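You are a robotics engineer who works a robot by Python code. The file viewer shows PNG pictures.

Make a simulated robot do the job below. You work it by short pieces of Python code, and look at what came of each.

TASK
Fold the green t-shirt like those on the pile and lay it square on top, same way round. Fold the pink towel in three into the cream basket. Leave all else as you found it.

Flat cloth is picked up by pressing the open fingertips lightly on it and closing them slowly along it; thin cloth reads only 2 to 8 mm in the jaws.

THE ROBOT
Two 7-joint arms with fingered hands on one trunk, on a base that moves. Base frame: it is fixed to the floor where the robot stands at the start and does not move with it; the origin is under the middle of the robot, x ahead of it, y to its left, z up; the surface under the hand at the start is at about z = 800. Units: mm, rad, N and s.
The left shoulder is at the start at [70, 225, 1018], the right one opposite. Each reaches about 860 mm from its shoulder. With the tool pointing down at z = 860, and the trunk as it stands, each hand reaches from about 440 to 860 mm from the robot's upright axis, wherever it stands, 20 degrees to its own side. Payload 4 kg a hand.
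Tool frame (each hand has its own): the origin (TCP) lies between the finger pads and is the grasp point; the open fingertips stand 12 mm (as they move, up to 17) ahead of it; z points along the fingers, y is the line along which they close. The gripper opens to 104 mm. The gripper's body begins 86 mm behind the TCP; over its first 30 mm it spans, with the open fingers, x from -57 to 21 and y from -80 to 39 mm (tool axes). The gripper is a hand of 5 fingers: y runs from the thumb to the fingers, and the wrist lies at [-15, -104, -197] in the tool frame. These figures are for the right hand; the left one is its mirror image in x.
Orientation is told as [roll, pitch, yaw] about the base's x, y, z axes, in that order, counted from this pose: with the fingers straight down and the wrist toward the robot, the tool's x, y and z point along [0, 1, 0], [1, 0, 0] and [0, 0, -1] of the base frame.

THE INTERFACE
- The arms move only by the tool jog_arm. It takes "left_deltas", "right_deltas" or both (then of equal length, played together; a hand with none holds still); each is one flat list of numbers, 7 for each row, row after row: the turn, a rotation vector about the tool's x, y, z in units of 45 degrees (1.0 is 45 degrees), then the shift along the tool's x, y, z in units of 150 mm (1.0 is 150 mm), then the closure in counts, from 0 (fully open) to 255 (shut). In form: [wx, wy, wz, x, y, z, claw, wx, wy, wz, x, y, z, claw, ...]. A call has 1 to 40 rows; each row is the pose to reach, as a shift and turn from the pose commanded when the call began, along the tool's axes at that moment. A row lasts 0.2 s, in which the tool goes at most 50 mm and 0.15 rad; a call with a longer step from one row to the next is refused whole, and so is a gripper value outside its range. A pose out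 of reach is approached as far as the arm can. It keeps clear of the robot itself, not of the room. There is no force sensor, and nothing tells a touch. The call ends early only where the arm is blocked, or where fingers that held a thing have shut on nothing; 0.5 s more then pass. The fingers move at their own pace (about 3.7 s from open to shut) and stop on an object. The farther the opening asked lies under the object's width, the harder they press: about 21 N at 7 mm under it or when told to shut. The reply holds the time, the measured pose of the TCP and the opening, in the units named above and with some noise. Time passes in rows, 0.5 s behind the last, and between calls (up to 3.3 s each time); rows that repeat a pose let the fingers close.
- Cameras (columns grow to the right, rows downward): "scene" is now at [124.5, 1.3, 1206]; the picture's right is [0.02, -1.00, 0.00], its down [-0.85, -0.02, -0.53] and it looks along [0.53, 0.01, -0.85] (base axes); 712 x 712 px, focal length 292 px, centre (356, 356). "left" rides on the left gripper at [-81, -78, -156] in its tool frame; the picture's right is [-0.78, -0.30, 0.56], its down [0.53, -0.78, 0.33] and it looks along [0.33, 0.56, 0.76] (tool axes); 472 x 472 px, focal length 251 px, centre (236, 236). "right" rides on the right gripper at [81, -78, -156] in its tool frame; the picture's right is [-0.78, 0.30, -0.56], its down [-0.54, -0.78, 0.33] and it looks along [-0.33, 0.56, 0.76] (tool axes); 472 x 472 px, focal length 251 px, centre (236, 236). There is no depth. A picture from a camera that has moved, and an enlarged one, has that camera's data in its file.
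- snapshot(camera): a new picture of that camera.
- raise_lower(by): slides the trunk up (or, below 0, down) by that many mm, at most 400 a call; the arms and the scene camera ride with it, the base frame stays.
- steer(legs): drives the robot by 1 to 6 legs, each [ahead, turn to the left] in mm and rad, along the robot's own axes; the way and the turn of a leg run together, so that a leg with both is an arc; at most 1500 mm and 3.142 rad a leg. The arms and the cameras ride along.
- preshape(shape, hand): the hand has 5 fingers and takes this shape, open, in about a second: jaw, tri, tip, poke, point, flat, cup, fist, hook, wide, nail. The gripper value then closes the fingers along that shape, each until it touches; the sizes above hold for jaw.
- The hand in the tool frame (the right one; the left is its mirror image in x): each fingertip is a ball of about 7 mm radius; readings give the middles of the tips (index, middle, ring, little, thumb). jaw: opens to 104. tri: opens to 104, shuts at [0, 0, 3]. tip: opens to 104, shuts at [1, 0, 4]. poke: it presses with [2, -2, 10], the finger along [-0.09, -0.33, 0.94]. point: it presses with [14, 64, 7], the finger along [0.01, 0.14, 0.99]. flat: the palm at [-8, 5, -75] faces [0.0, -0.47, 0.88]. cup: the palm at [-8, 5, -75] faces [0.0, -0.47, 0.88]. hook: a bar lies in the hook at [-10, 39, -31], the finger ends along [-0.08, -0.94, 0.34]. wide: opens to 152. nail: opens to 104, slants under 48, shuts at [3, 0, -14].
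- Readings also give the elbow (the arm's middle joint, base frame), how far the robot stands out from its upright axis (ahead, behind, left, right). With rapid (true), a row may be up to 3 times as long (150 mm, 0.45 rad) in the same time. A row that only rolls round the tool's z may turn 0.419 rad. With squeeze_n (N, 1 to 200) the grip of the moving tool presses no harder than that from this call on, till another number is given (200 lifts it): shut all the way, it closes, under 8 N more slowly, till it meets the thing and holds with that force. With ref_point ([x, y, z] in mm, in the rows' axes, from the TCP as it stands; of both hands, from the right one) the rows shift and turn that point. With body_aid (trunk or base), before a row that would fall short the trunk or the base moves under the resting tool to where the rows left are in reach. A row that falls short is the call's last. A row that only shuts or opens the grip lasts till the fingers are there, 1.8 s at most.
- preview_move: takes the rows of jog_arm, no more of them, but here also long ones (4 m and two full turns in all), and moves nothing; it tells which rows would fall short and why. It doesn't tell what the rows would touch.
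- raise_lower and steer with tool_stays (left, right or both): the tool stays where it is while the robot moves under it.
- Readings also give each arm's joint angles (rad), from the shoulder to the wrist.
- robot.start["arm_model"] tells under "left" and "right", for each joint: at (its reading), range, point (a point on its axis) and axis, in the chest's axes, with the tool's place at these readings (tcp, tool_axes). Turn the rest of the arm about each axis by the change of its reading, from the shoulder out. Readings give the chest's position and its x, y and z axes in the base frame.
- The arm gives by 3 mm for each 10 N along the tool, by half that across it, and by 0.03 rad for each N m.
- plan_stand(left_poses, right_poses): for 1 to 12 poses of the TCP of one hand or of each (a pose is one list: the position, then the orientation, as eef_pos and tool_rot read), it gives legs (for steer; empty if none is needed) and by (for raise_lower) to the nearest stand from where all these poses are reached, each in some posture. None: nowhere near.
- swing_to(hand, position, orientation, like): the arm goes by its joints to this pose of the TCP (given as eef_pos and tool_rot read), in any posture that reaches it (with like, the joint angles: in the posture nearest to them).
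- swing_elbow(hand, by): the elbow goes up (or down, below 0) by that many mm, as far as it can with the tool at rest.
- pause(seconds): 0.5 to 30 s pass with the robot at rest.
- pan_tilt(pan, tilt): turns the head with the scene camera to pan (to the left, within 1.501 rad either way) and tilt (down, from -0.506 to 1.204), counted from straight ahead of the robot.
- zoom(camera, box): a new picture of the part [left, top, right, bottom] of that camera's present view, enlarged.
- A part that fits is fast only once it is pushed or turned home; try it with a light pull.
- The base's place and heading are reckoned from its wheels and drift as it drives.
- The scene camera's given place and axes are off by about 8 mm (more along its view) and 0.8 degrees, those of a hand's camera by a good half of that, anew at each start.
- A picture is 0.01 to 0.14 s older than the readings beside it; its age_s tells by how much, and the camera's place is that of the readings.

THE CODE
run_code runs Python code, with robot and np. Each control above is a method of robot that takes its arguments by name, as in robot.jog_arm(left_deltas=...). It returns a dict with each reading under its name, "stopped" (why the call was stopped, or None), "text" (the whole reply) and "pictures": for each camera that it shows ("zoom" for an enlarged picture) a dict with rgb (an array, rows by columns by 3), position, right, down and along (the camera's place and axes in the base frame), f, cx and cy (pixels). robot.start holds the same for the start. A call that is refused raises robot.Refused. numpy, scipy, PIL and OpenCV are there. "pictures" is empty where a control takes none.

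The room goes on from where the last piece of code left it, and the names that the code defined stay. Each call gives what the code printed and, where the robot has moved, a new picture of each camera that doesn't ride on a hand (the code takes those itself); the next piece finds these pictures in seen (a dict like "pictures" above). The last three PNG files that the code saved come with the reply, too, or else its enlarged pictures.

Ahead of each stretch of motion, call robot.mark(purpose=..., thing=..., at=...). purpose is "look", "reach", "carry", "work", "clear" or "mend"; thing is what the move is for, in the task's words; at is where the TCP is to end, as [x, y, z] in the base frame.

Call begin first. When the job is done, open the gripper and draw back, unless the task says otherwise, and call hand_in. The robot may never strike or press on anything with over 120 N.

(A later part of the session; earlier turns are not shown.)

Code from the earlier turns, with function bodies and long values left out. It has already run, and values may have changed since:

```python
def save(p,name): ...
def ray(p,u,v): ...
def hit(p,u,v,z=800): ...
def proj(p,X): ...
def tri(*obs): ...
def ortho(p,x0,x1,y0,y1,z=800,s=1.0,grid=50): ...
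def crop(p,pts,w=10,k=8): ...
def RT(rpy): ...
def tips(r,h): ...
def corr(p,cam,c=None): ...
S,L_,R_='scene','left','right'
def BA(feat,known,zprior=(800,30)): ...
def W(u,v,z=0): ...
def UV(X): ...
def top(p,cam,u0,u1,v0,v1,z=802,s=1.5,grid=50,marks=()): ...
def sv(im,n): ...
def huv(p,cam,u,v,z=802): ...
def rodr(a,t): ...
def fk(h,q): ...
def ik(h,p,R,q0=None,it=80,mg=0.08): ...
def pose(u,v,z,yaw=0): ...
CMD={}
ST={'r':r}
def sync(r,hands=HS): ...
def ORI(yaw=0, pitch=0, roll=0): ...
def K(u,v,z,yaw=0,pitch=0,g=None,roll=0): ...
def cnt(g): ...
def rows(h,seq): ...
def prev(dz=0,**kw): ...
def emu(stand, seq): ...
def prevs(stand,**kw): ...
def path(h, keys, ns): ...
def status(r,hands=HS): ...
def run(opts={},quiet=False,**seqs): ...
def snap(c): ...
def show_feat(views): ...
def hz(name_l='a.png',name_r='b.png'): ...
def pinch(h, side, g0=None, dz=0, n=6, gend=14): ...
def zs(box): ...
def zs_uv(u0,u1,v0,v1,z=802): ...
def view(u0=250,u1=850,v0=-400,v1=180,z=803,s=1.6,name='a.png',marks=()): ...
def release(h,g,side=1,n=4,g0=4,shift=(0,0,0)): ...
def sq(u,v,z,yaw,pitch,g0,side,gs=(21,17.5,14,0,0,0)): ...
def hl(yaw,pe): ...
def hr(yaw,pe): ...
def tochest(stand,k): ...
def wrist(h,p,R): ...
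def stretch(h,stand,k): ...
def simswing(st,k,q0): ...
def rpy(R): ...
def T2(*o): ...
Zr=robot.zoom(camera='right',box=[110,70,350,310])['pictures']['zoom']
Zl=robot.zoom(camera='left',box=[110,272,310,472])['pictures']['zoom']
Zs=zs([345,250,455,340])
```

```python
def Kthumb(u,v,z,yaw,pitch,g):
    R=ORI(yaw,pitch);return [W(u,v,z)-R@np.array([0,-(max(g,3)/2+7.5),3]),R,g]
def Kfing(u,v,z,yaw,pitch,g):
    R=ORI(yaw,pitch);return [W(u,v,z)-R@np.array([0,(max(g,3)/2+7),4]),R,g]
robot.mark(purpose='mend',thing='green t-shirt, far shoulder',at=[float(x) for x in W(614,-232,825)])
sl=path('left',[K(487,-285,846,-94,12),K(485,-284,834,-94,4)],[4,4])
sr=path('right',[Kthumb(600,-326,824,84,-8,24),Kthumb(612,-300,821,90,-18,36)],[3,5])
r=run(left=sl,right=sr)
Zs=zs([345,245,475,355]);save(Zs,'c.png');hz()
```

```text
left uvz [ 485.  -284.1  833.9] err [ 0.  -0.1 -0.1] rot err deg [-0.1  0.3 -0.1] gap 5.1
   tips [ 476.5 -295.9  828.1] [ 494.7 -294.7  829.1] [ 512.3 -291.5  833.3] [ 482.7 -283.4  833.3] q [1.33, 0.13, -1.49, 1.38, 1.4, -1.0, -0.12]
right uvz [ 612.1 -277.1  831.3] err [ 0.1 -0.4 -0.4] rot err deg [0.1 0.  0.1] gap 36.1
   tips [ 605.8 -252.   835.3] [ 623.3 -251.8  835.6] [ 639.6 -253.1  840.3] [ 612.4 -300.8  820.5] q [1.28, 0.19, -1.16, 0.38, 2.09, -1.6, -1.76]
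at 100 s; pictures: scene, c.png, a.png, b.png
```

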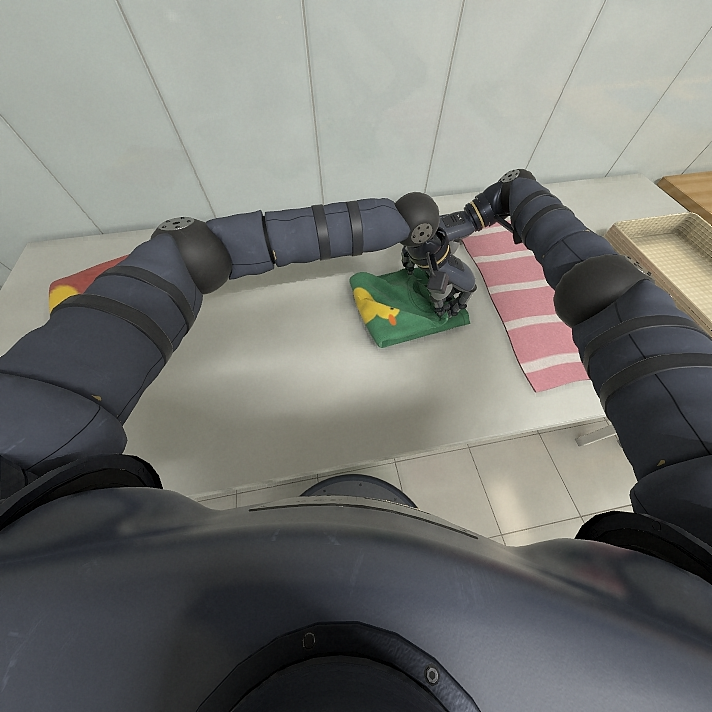

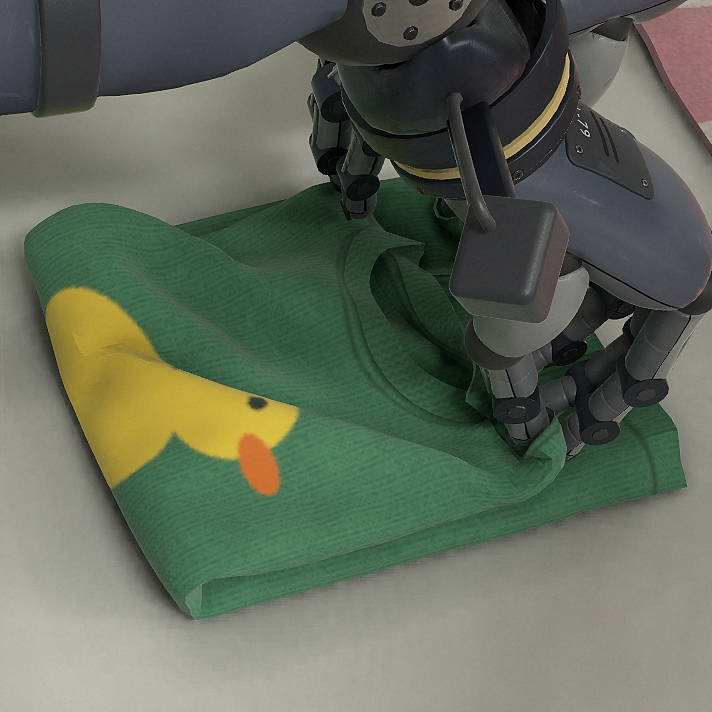

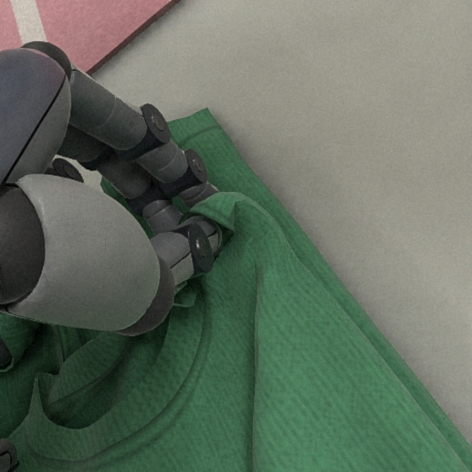

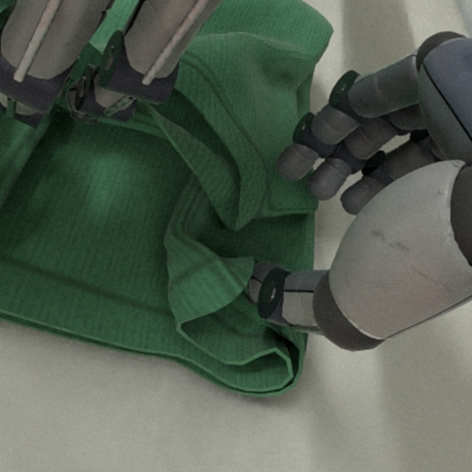

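```python
r=run(right=path('right',[Kthumb(612,-312,826,89,-16,36),Kthumb(612,-312,842,88,-14,36),Kthumb(613,-285,842,88,-14,36)],[2,2,2]))
Zs=zs([345,245,475,355]);save(Zs,'c.png');hz(None)
```

```text
right uvz [ 614.  -260.6  851.3] err [0.2 0.4 0.2] rot err deg [-0.  -0.2  0.1] gap 36.1
   tips [ 608.6 -235.1  853.4] [ 626.1 -235.6  853.7] [ 642.3 -237.1  858.6] [ 613.5 -285.1  842.3] q [1.28, 0.28, -1.16, 0.66, 2.03, -1.49, -1.55]
at 102 s; pictures: scene, c.png, b.png
```

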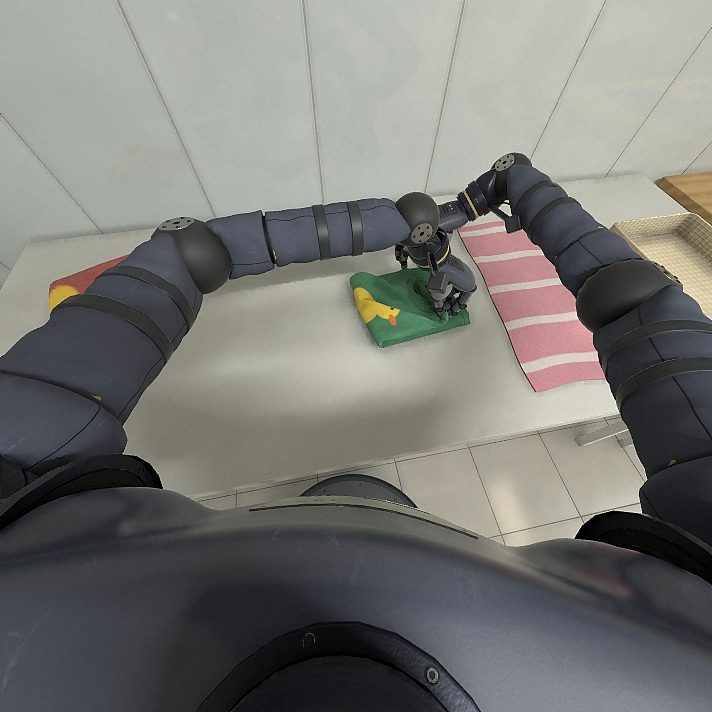

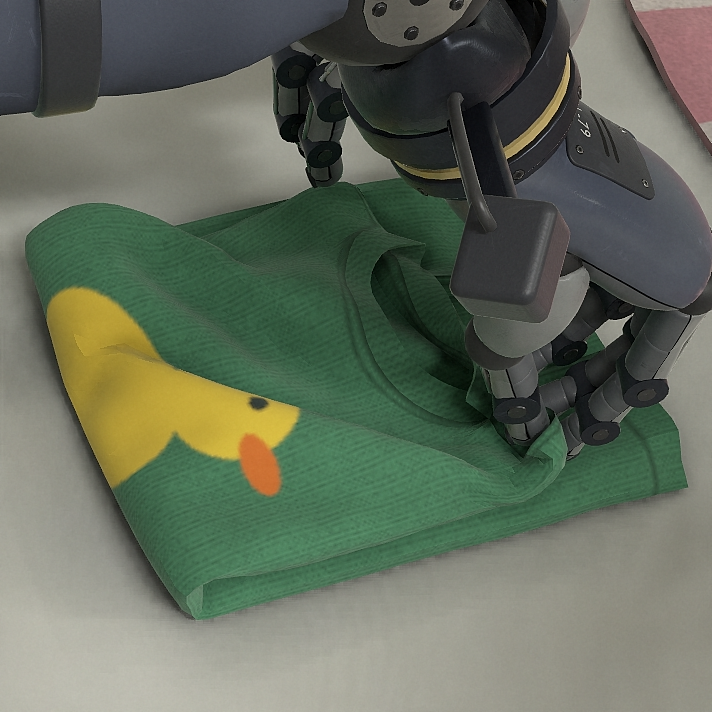

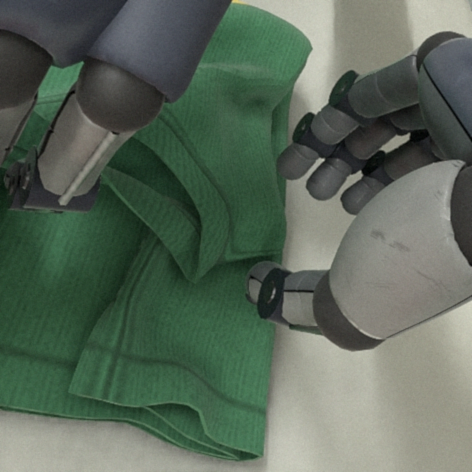

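```python
sr=path('right',[Kthumb(613,-273,830,87,-10,36),Kthumb(613,-272,813.5,87,-8,36)],[2,3])
sr+=[Kthumb(613,-272,813.5,87,-8,g) for g in (32,28,24,20,16,12.5)]
k=Kthumb(613,-272,813.5,87,-8,6);k[2]=0;sr+=[k]*3
r=run(right=sr)
Zs=zs([345,245,475,355]);save(Zs,'c.png');hz(None)
```

```text
right uvz [ 613.3 -261.8  818.8] err [-0.2  0.2  0.9] rot err deg [ 0.3 -0.1  0.2] gap 10.1
   tips [ 607.2 -247.1  816.5] [ 624.6 -249.5  817.8] [ 642.  -256.6  819.8] [ 612.4 -262.6  819.1] q [1.26, 0.27, -1.24, 0.69, 1.99, -1.42, -1.53]
at 105 s; pictures: scene, c.png, b.png
```

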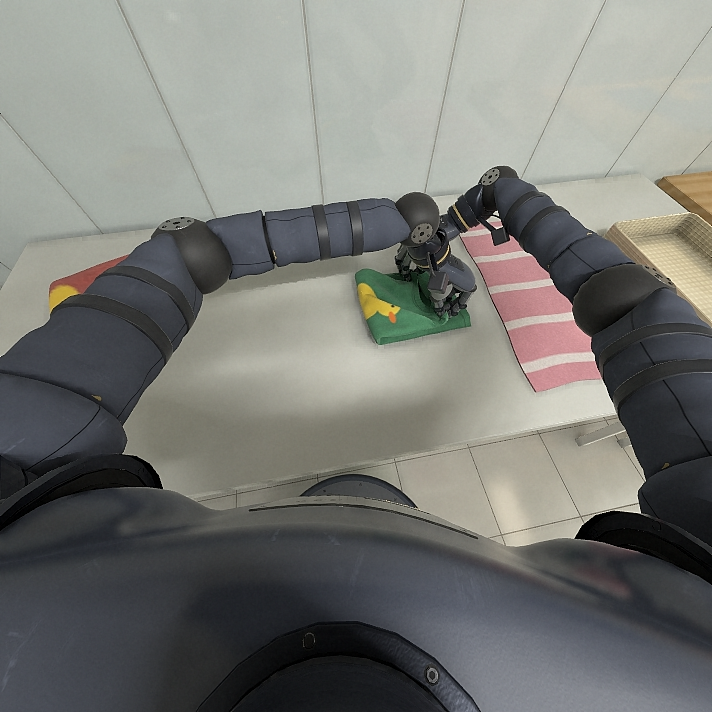

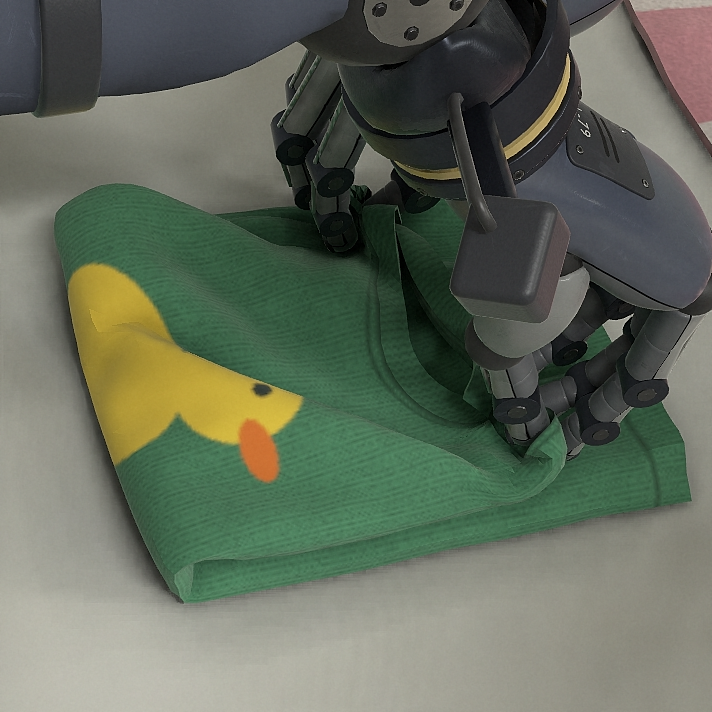

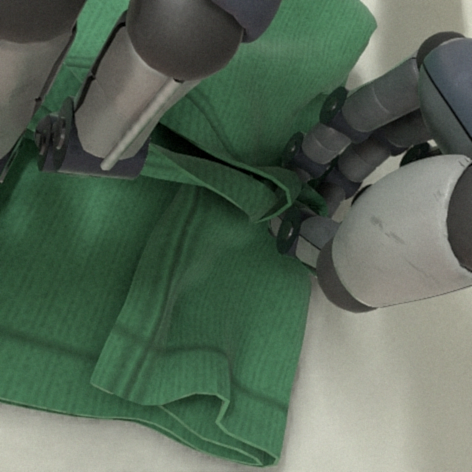

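```python
r=run(right=path('right',[K(613.5,-264,843,87,-8)],[4]))
Zs=zs([345,245,475,355]);save(Zs,'c.png');hz(None)
```

```text
right uvz [ 614.1 -264.5  842.9] err [ 0.6 -0.5 -0.1] rot err deg [ 0.2 -0.1  0.2] gap 7.6
   tips [ 607.9 -249.8  840.6] [ 626.4 -253.3  840.5] [ 642.1 -260.5  842.6] [ 613.1 -265.3  843.2] q [1.29, 0.29, -1.22, 0.72, 1.98, -1.44, -1.49]
at 107 s; pictures: scene, c.png, b.png
```

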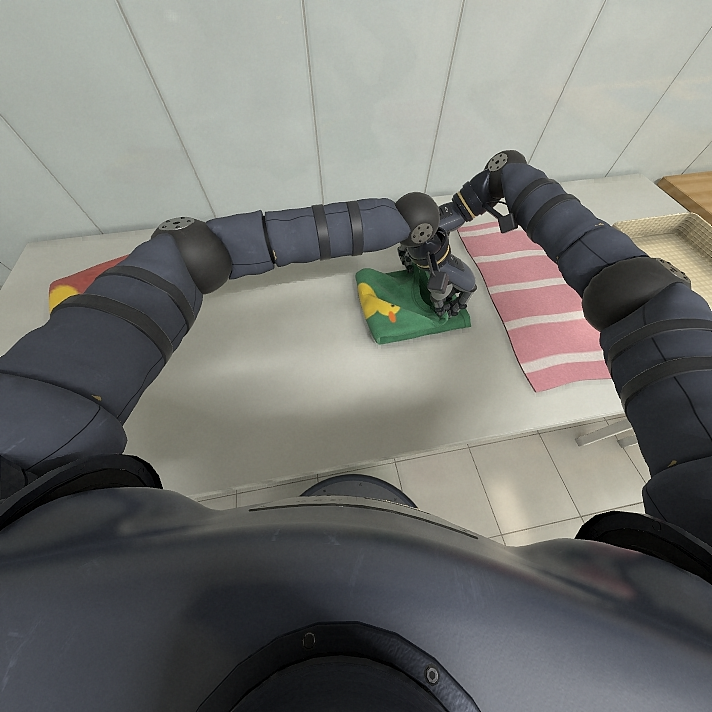

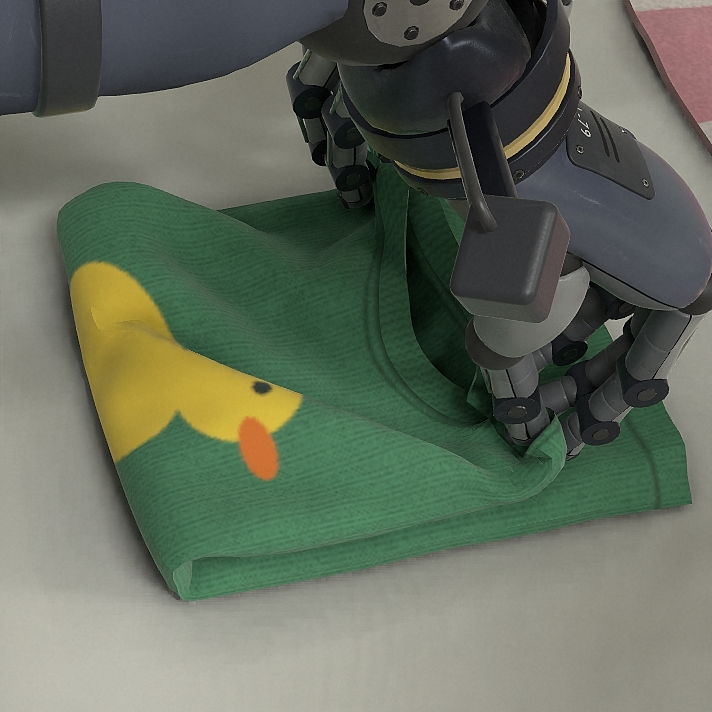

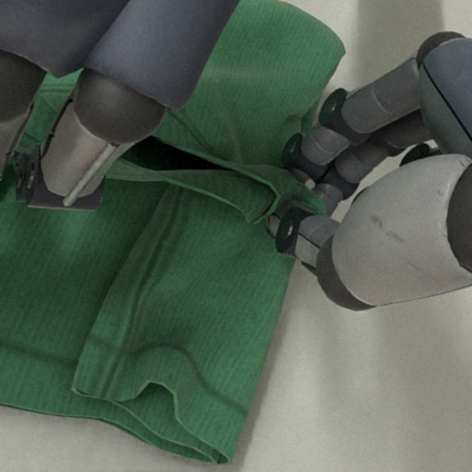

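```python
Ra=snap('right');La=snap('left')
sv(np.hstack([top(Ra,R_,420,700,-390,-90,z=805,s=2),top(La,L_,420,700,-390,-90,z=805,s=2)]),'a.png')
save(robot.zoom(camera='right',box=[190,220,300,330])['pictures']['zoom'],'b.png')
p=view(400,700,-400,-30,s=2.5,z=805,name='c.png')
```

```text
at 107 s; pictures: a.png, b.png, c.png
```

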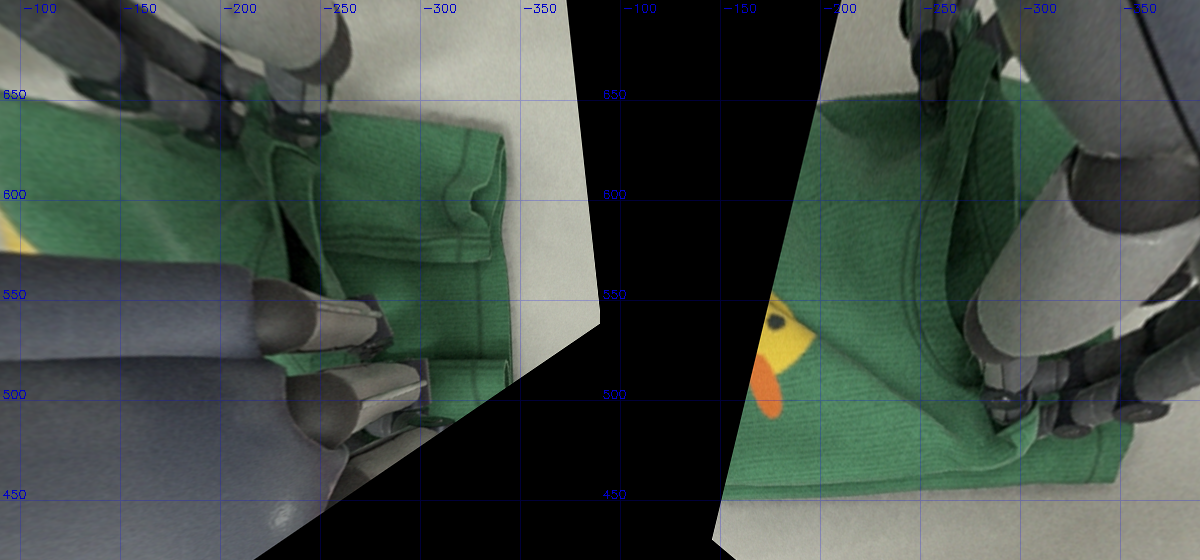

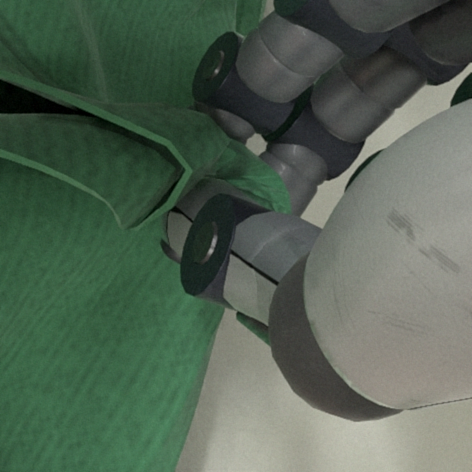

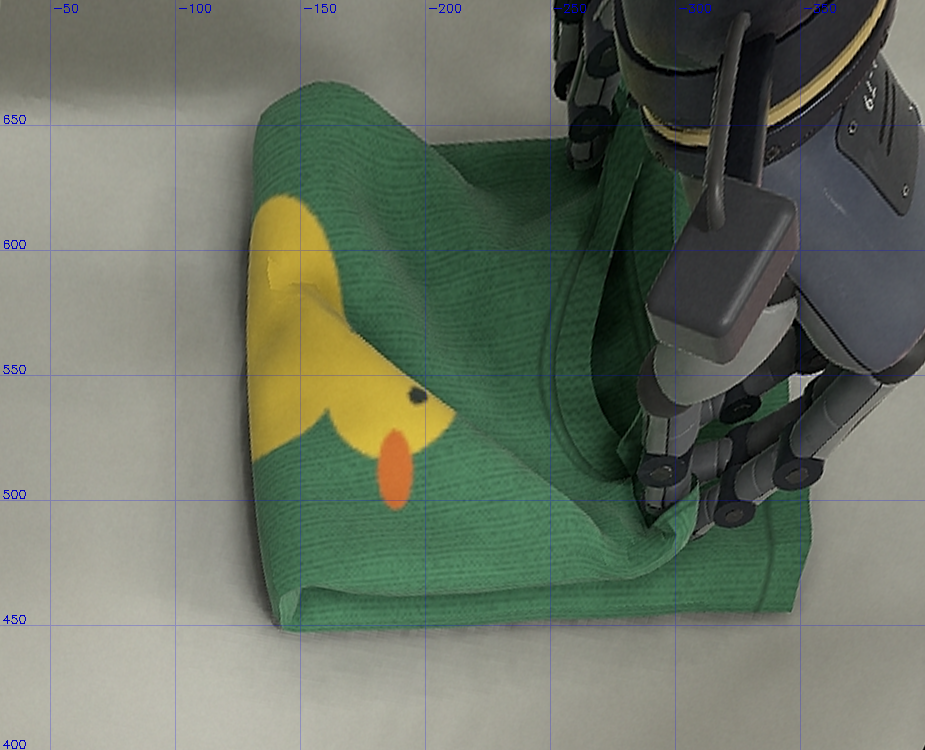

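```python
r=run(right=path('right',[K(617,-298,840,86,-12)],[4]))
Zs=zs([345,245,475,355]);save(Zs,'b.png');hz(None,'a.png');p=view(400,700,-400,-30,s=2.5,z=805,name='c.png')
```

```text
right uvz [ 616.7 -297.8  839.8] err [-0.3  0.2 -0.2] rot err deg [-0.1  0.1  0.4] gap 7.6
   tips [ 610.8 -282.9  838.5] [ 629.2 -286.7  838.1] [ 644.8 -294.2  839.7] [ 615.8 -298.6  840. ] q [1.3, 0.26, -1.18, 0.52, 2.02, -1.53, -1.63]
at 108 s; pictures: scene, b.png, a.png, c.png
```

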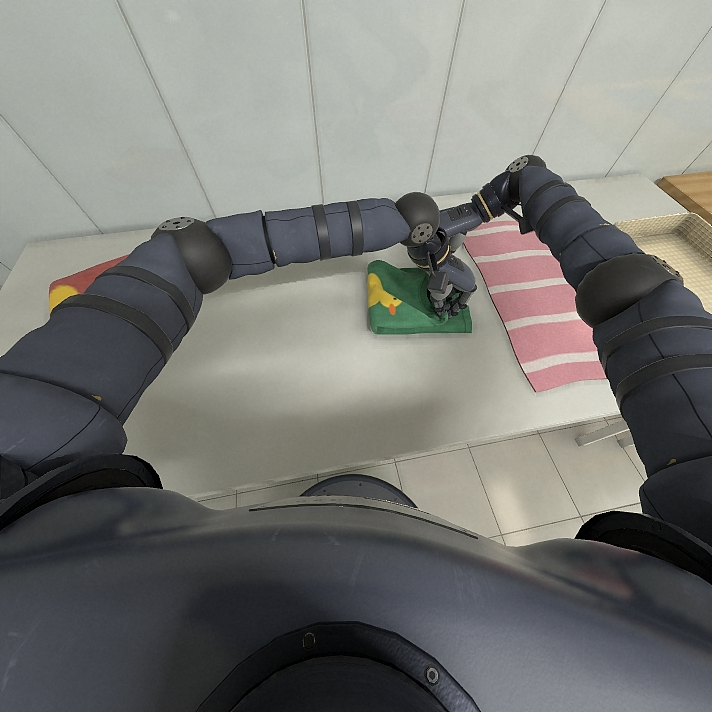

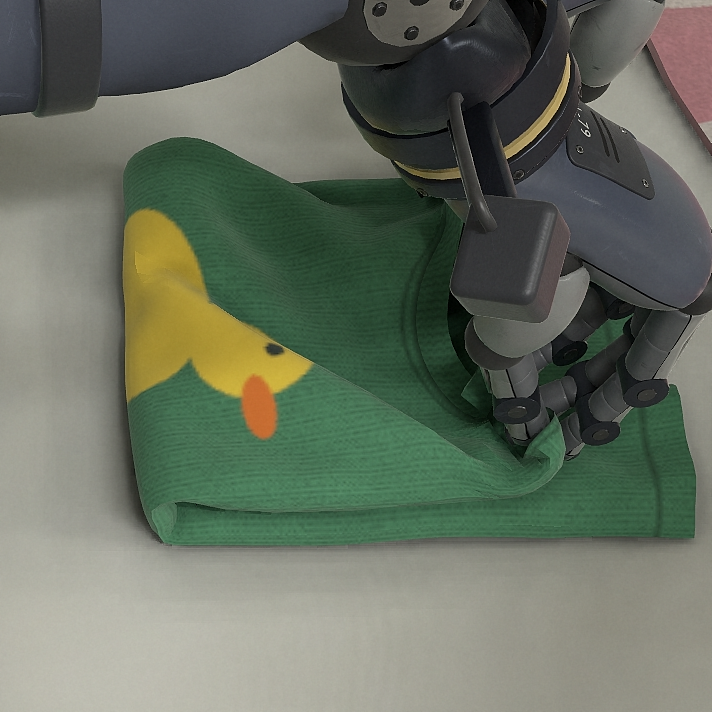

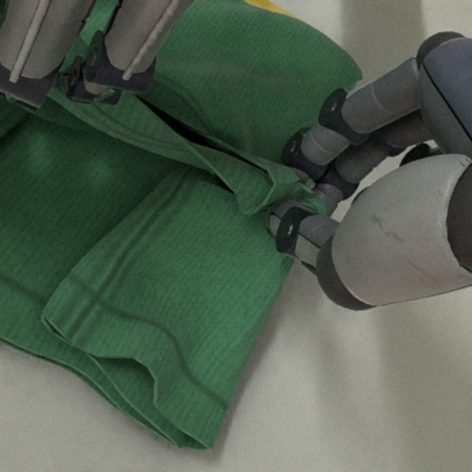

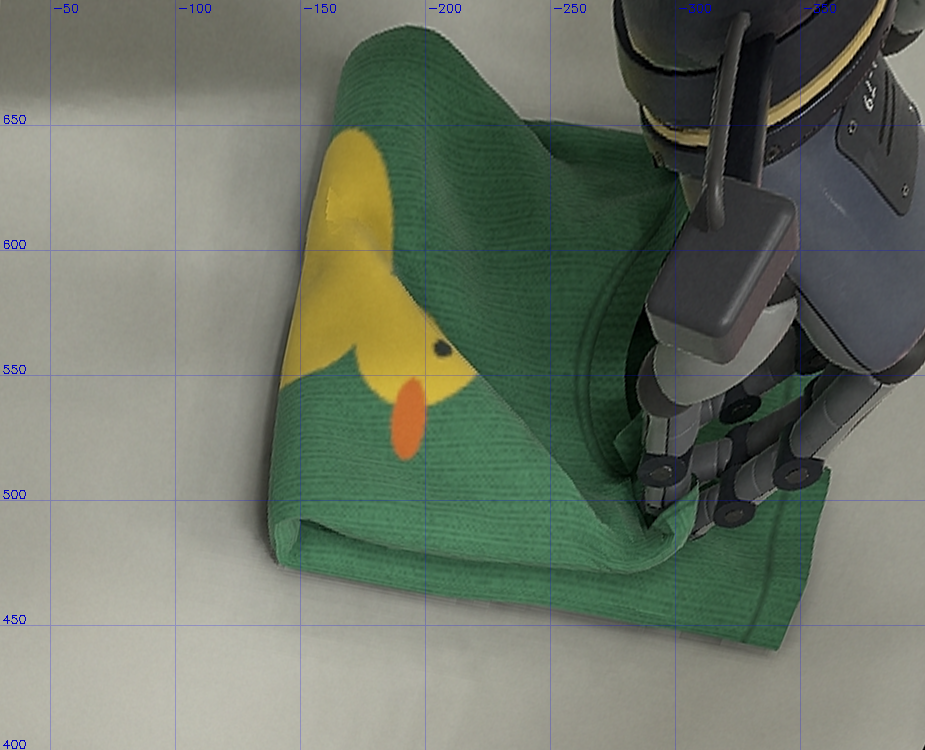

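```python
status(ST['r'])
Ra=snap('right');La=snap('left')
Zr=robot.zoom(camera='right',box=[120,170,320,400])['pictures']['zoom'];save(Zr,'a.png')
save(La,'b.png')
sv(np.hstack([top(Ra,R_,420,720,-410,-110,z=803,s=2),top(La,L_,420,720,-410,-110,z=803,s=2)]),'c.png')
# far hem corner as seen by the right camera in the earlier hand poses
def handcam(h,p,R):
    c=snap(h);r=ST['r'];p0=np.array(r[h+'_eef_pos']);R0_=RT(r[h+'_tool_rot']);D=R@R0_.T;q=dict(c)
    q['position']=p+D@(c['position']-p0)
    for k in ('right','down','along'): q[k]=D@c[k]
    return q
for nm,k,px in [('before pinch',K(614,-260.6,851.3,88,-14),(262,457)),('pinched',K(613.3,-261.8,818.8,87,-8),(275,462)),('lifted',K(614.1,-264.5,842.9,87,-8),(228,462)),('pulled',K(616.7,-297.8,839.8,86,-12),(208,448))]:
    c=handcam('right',k[0],k[1]);print(nm,huv(c,R_,92+px[0]*240/472,160+px[1]*240/472,803))
```

```text
left uvz [ 485.2 -283.9  833.9] err [ 0.2  0.1 -0.1] rot err deg [-0.1  0.3 -0.1] gap 5.1
   tips [ 476.7 -295.7  828.1] [ 494.8 -294.5  829.1] [ 512.4 -291.3  833.3] [ 482.8 -283.3  833.3] q [1.33, 0.13, -1.49, 1.38, 1.4, -1.0, -0.12]
right uvz [ 616.7 -297.8  839.8] err [-0.3  0.2 -0.2] rot err deg [-0.1  0.1  0.4] gap 7.6
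   tips [ 610.8 -282.9  838.5] [ 629.2 -286.7  838.1] [ 644.8 -294.2  839.7] [ 615.8 -298.6  840. ] q [1.3, 0.26, -1.18, 0.52, 2.02, -1.53, -1.63]
before pinch [ 649.2 -326.9  803. ]
pinched [ 635.5 -337.5  803. ]
lifted [ 633. -341.  803.]
pulled [ 620.8 -370.9  803. ]
at 110 s; pictures: a.png, b.png, c.png
```

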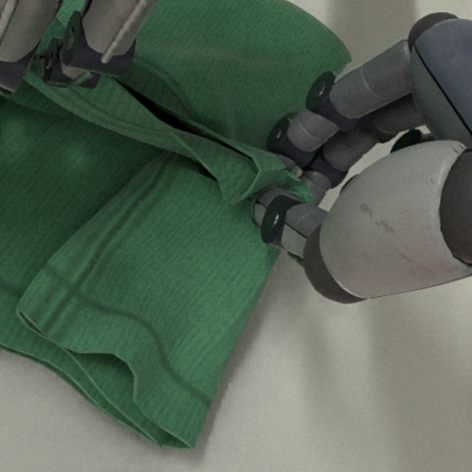

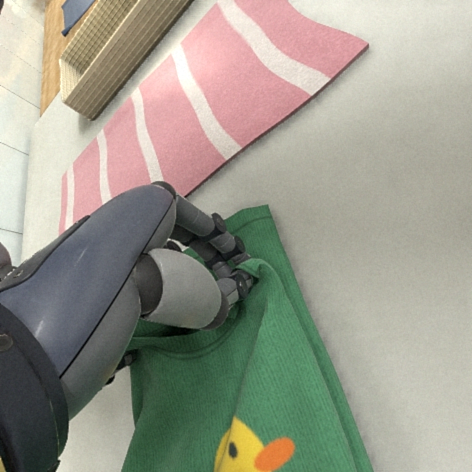

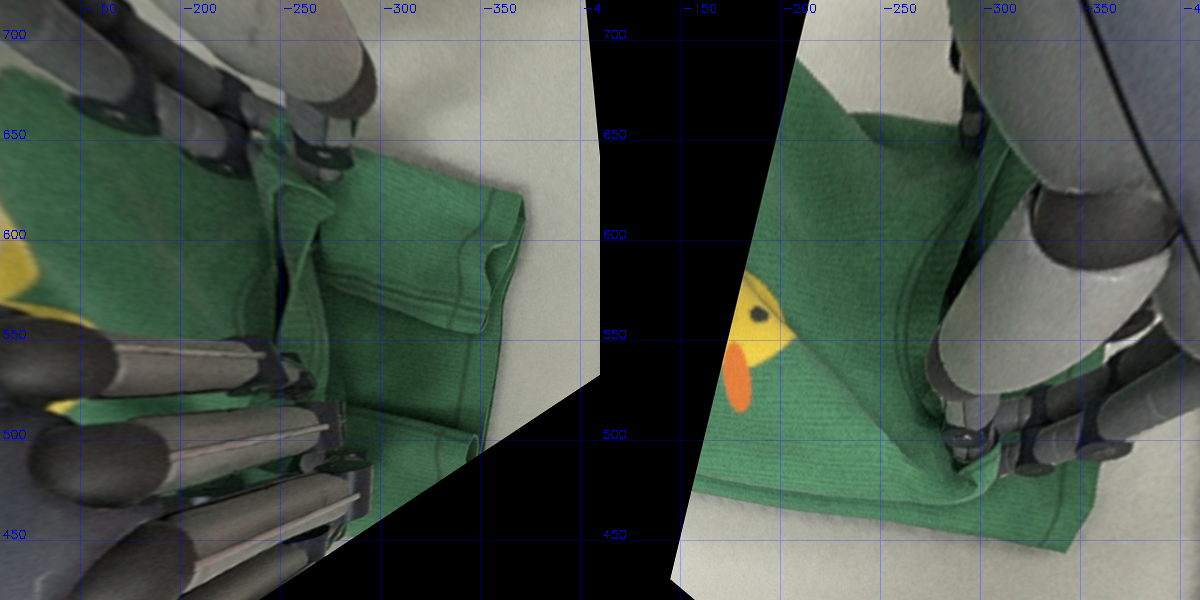

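```python
robot.mark(purpose='work',thing='green t-shirt, smooth near shoulder',at=[float(x) for x in W(478,-365,835)])
sl=path('left',[K(486,-270,838,-96,-2,38),K(484,-276,833,-98,-8,38),K(480,-320,831,-98,-10,30),K(476,-362,831,-98,-10,24),K(490,-350,885,-96,-8,20),K(540,-190,900,-90,-5,20)],[5,2,3,2,3,5])
r=run(left=sl)
Zs=zs([350,245,490,355]);save(Zs,'a.png');save(snap('right'),'b.png');save(snap('left'),'c.png')
```

```text
left uvz [ 539.9 -191.3  899.1] err [-0.1 -1.3 -0.9] rot err deg [ 0.2 -0.1 -0.1] gap 21.4
   tips [ 533.3 -208.4  896.6] [ 551.4 -208.8  896.8] [ 568.  -208.9  900.6] [ 540.5 -174.1  894.9] q [1.34, 0.48, -1.36, 1.64, 1.5, -0.96, -0.2]
at 115 s; pictures: scene, a.png, b.png, c.png
```

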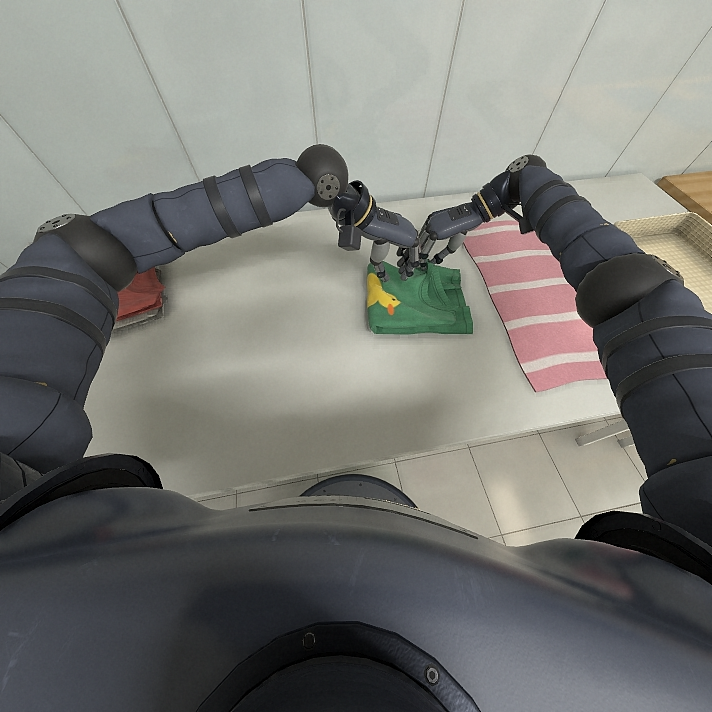

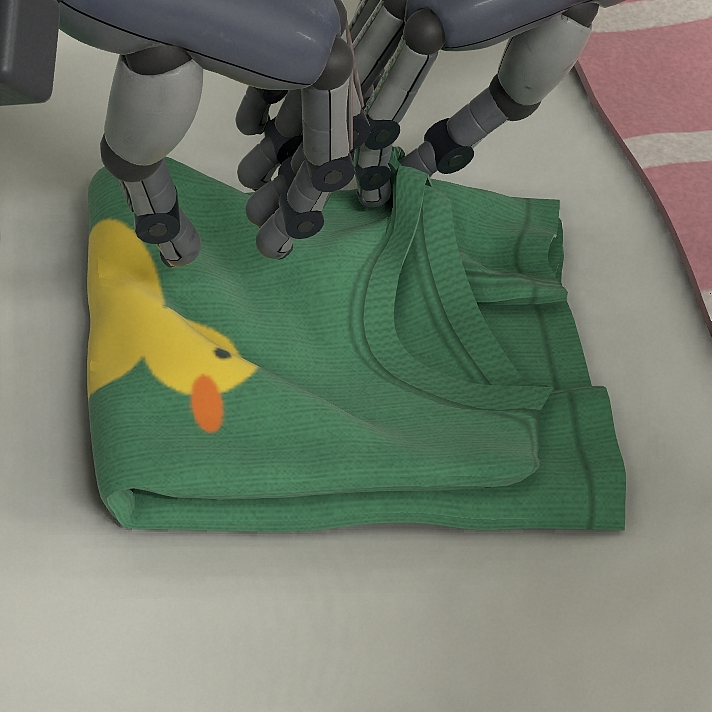

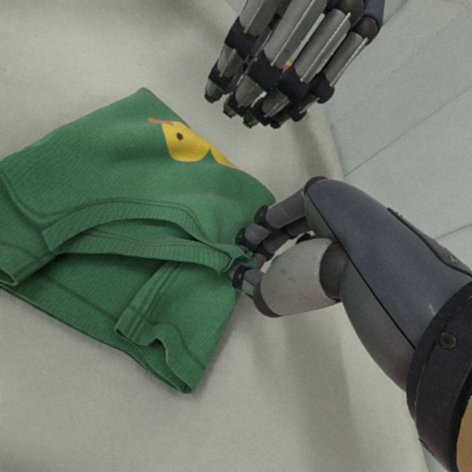

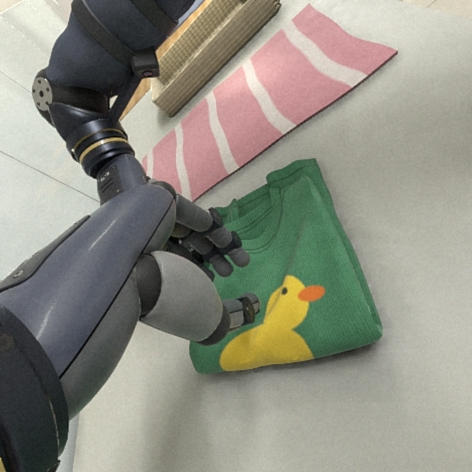

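```python
Zl=robot.zoom(camera='left',box=[170,150,400,380])['pictures']['zoom'];save(Zl,'a.png')
Zr=robot.zoom(camera='right',box=[0,80,320,400])['pictures']['zoom'];save(Zr,'b.png')
La=snap('left');Ra=snap('right')
print('eye',T2((Zs,S,222,353),(La,L_,284,291),(Ra,R_,180,137)))
print('tail',T2((Zs,S,108,221),(La,L_,228,345)))
print('near neck',T2((Zs,S,553,387),(Ra,R_,51,252)))
print('hem near',T2((Zs,S,625,529),(La,L_,315,158)))
print('hem far',T2((Zs,S,559,200),(Ra,R_,190,393)))
print('fold near top',T2((Zs,S,131,490),(La,L_,375,316),(Ra,R_,144,87)))
p=view(400,720,-410,-90,s=2.5,z=815,name='c.png')
```

```text
eye (array([ 532. , -193.5,  839. ]), [1.0, 0.9, 0.3])
tail (array([ 577. , -156.3,  877.2]), [3.6, 3.6])
near neck (array([ 504.9, -333.1,  817.5]), [0.7, 0.7])
hem near (array([ 440.6, -347. ,  799.9]), [0.7, 0.7])
hem far (array([ 610.6, -377.5,  815.3]), [0.7, 0.7])
fold near top (array([ 478.3, -144.8,  829.7]), [2.2, 2.3, 2.3])
at 115 s; pictures: a.png, b.png, c.png
```

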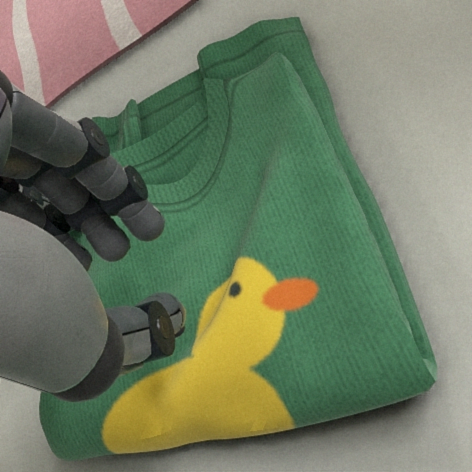

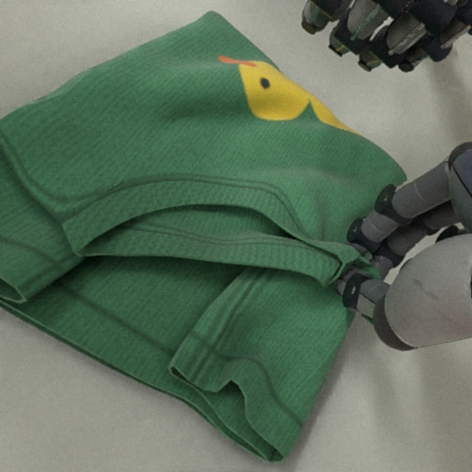

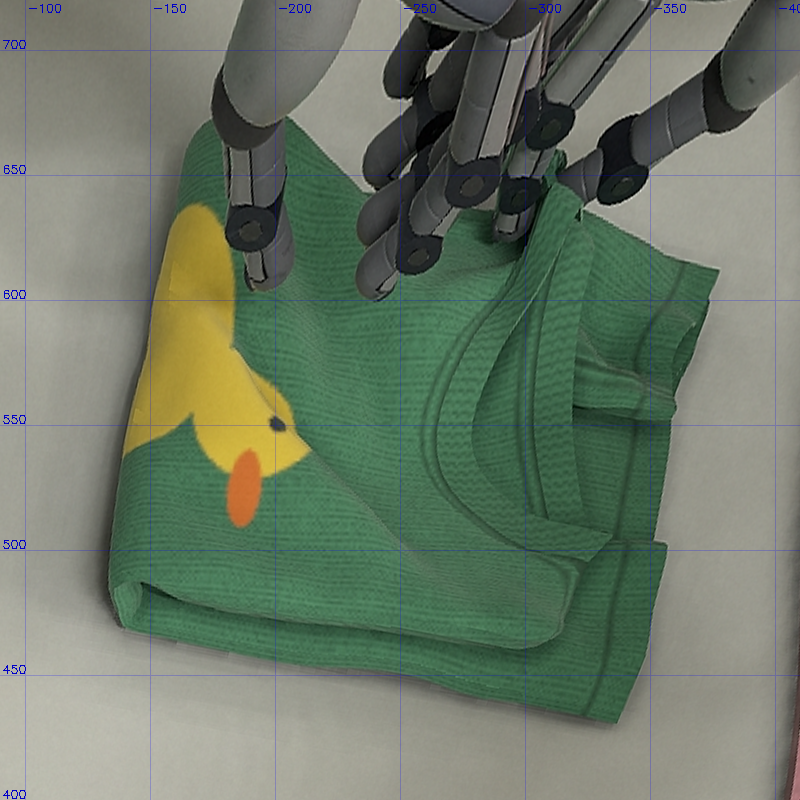

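```python
robot.mark(purpose='work',thing='green t-shirt, flatten the fold',at=[float(x) for x in W(597,-190,821)])
pr=CMD['right']
sl=path('left',[K(598,-168,880,-100,0,4),K(599,-169,862,-100,0,4),K(598,-180,840,-100,0,4),K(597,-190,821,-100,0,4)],[4,2,3,3])
sr=path('right',[K(617,-298,840,86,-12),K(617,-298,840,86,-12),K(616,-312,838,84,-12),K(614,-326,834,82,-12)],[4,2,3,3])
r=run(left=sl,right=sr)
Zs=zs([350,245,490,355]);save(Zs,'a.png');save(snap('right'),'b.png');save(snap('left'),'c.png')
```

```text
left uvz [ 597.2 -189.9  821.9] err [0.2 0.1 0.9] rot err deg [ 0.1 -0.1 -0. ] gap 3.5
   tips [ 589.8 -198.2  817.5] [ 606.3 -200.7  817.3] [ 623.1 -204.9  822. ] [ 599.5 -180.3  819.6] q [1.26, 0.33, -1.36, 1.21, 1.67, -1.04, -0.72]
right uvz [ 614.4 -326.   834.2] err [ 0.4 -0.   0.2] rot err deg [ 0.2 -0.1  0.2] gap 7.6
   tips [ 609.6 -310.7  832.9] [ 627.6 -315.8  832.6] [ 642.7 -324.4  834.3] [ 613.4 -326.7  834.4] q [1.27, 0.32, -1.15, 0.55, 2.01, -1.5, -1.61]
at 118 s; pictures: scene, a.png, b.png, c.png
```

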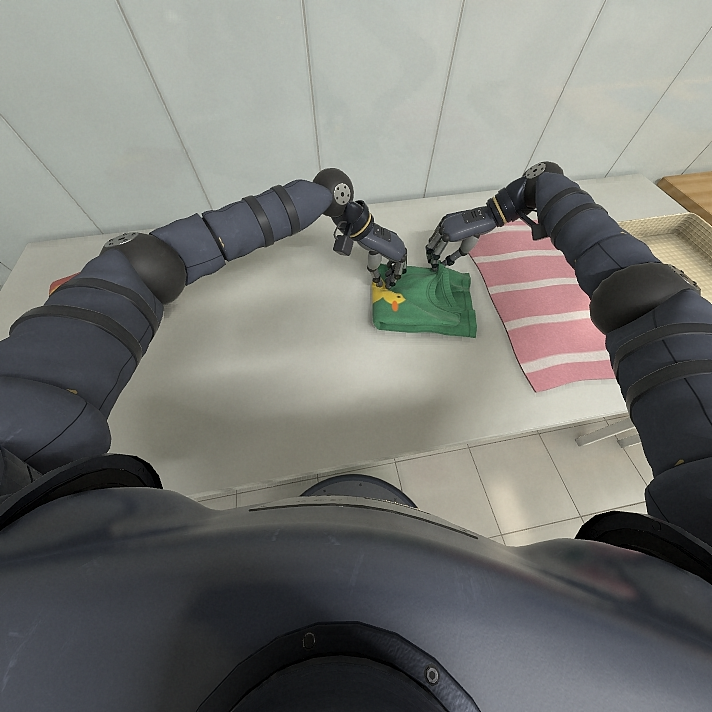

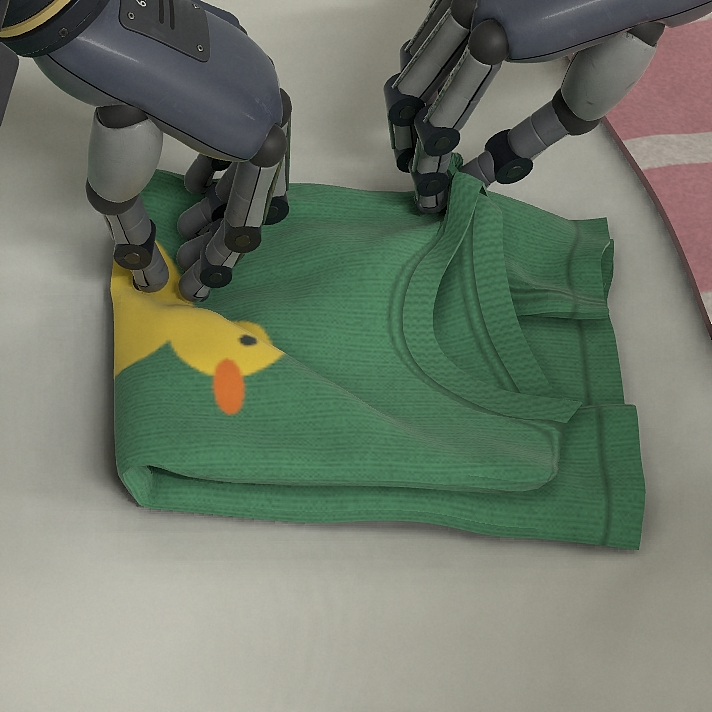

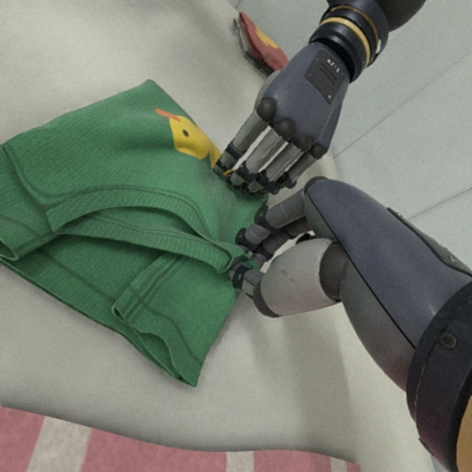

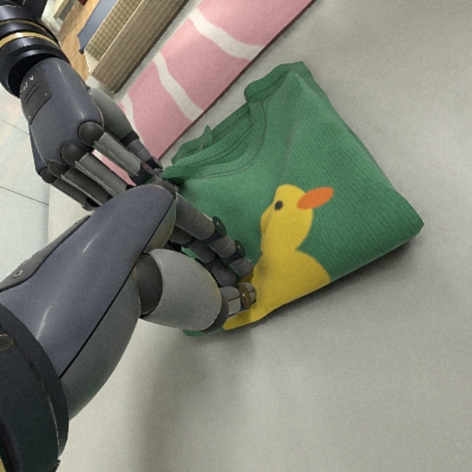

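```python
robot.mark(purpose='work',thing='green t-shirt, smooth far shoulder',at=[float(x) for x in W(585,-420,870)])
sr=path('right',[K(616,-314,836,80,-6,38),K(614,-320,833,78,6,38),K(604,-365,830,76,10,30),K(594,-408,831,76,10,24),K(580,-420,875,76,4,30)],[5,2,3,2,3])
r=run(right=sr)
Zs=zs([350,245,490,355]);save(Zs,'a.png');Ra=snap('right');save(Ra,'b.png');La=snap('left');p=view(400,720,-420,-100,s=2.5,z=815,name='c.png')
```

```text
right uvz [ 580.5 -420.4  875.8] err [ 0.5 -0.4  0.8] rot err deg [-0.1 -0.1  0.1] gap 27.8
   tips [ 580.  -398.   870.3] [ 597.1 -402.   869.9] [ 613.4 -405.2  875.2] [ 574.7 -442.8  874.8] q [1.39, 0.56, -1.3, 0.84, 1.9, -1.48, -1.38]
at 121 s; pictures: scene, a.png, b.png, c.png
```

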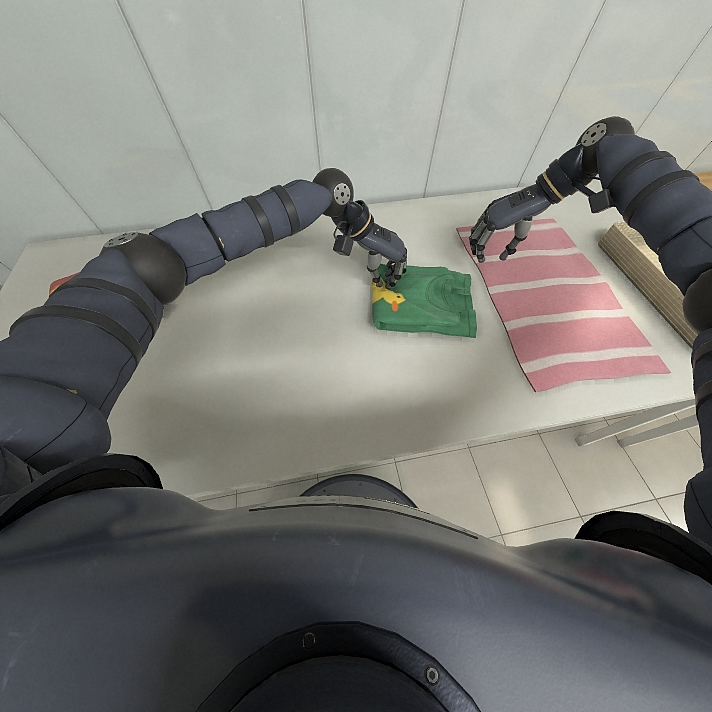

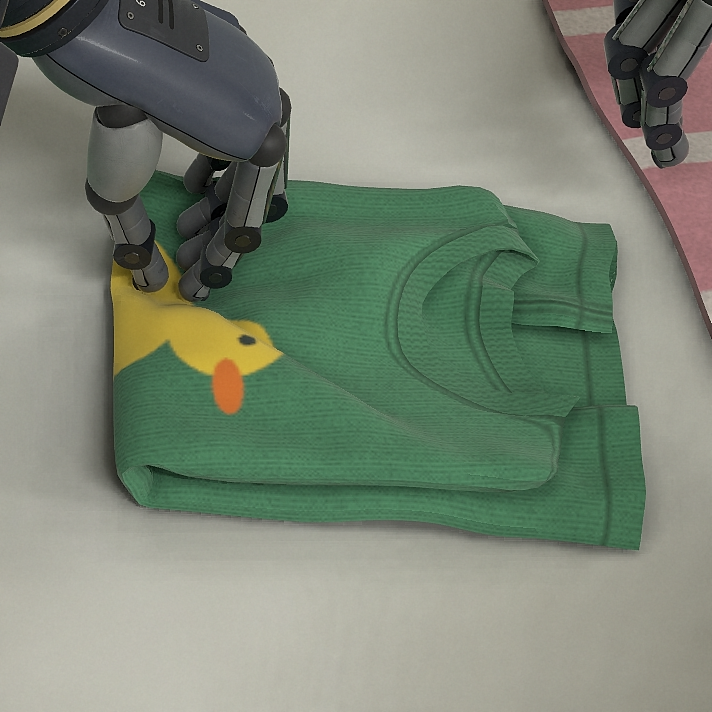

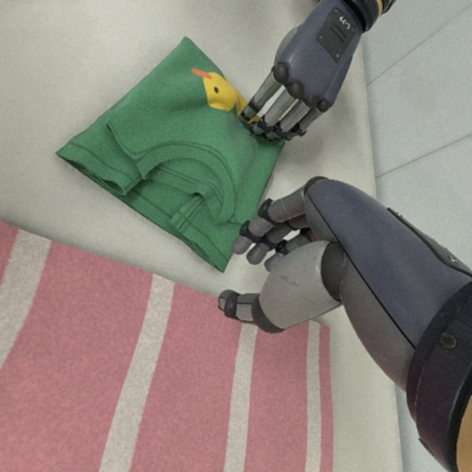

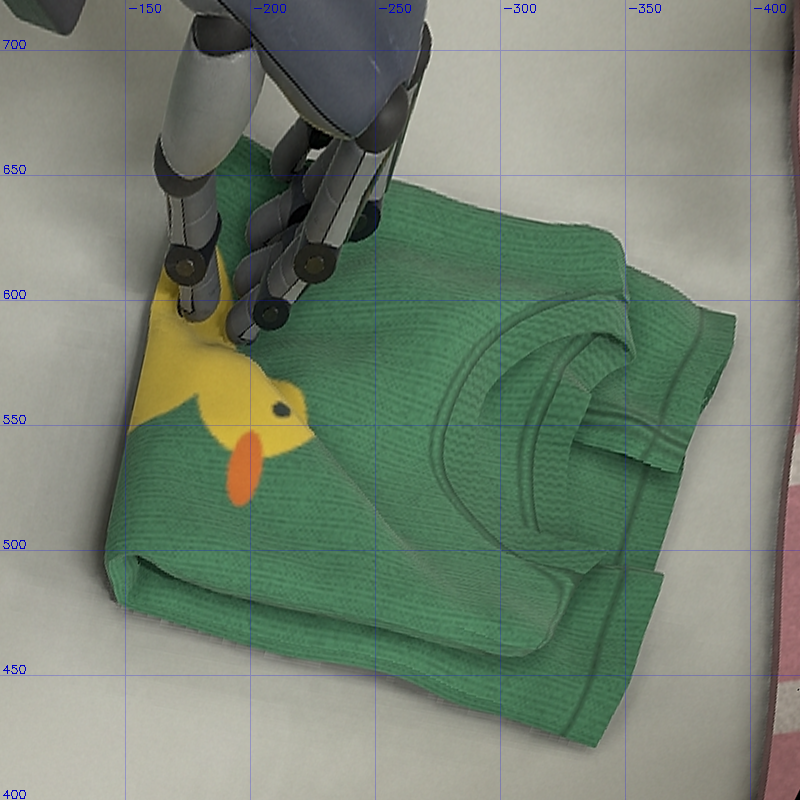

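```python
robot.mark(purpose='work',thing='green t-shirt, even up the half fold',at=[float(x) for x in W(588,-222,829)])
r=run(right=path('right',[Kthumb(550,-380,835,74,-22,50),Kthumb(550,-378,807,74,-25,50)],[5,3]))
r=run(left=path('left',[K(597,-191,828,-102,0,4),K(588,-222,829,-104,0,4)],[1,5]))
Zs=zs([350,245,490,355]);save(Zs,'a.png');Ra=snap('right');save(Ra,'b.png');La=snap('left');p=view(400,720,-420,-100,s=2.5,z=815,name='c.png')
```

```text
right uvz [ 558.1 -352.1  828.1] err [ 0.3 -1.2  4.6] rot err deg [-0.  -0.2  0. ] gap 47.8
   tips [ 560.4 -321.   838.2] [ 577.1 -324.8  837.8] [ 593.7 -330.6  842.4] [ 551.3 -377.   812.4] q [1.07, 0.65, -1.08, 0.96, 2.24, -1.33, -1.55]
left uvz [ 587.6 -222.   829.2] err [-0.4 -0.   0.2] rot err deg [ 0.  -0.3 -0. ] gap 4.6
   tips [ 579.5 -229.8  825.1] [ 596.  -233.6  827.1] [ 612.4 -238.7  829.4] [ 590.6 -212.6  826.9] q [1.28, 0.23, -1.35, 1.11, 1.68, -1.09, -0.78]
at 125 s; pictures: scene, a.png, b.png, c.png
```

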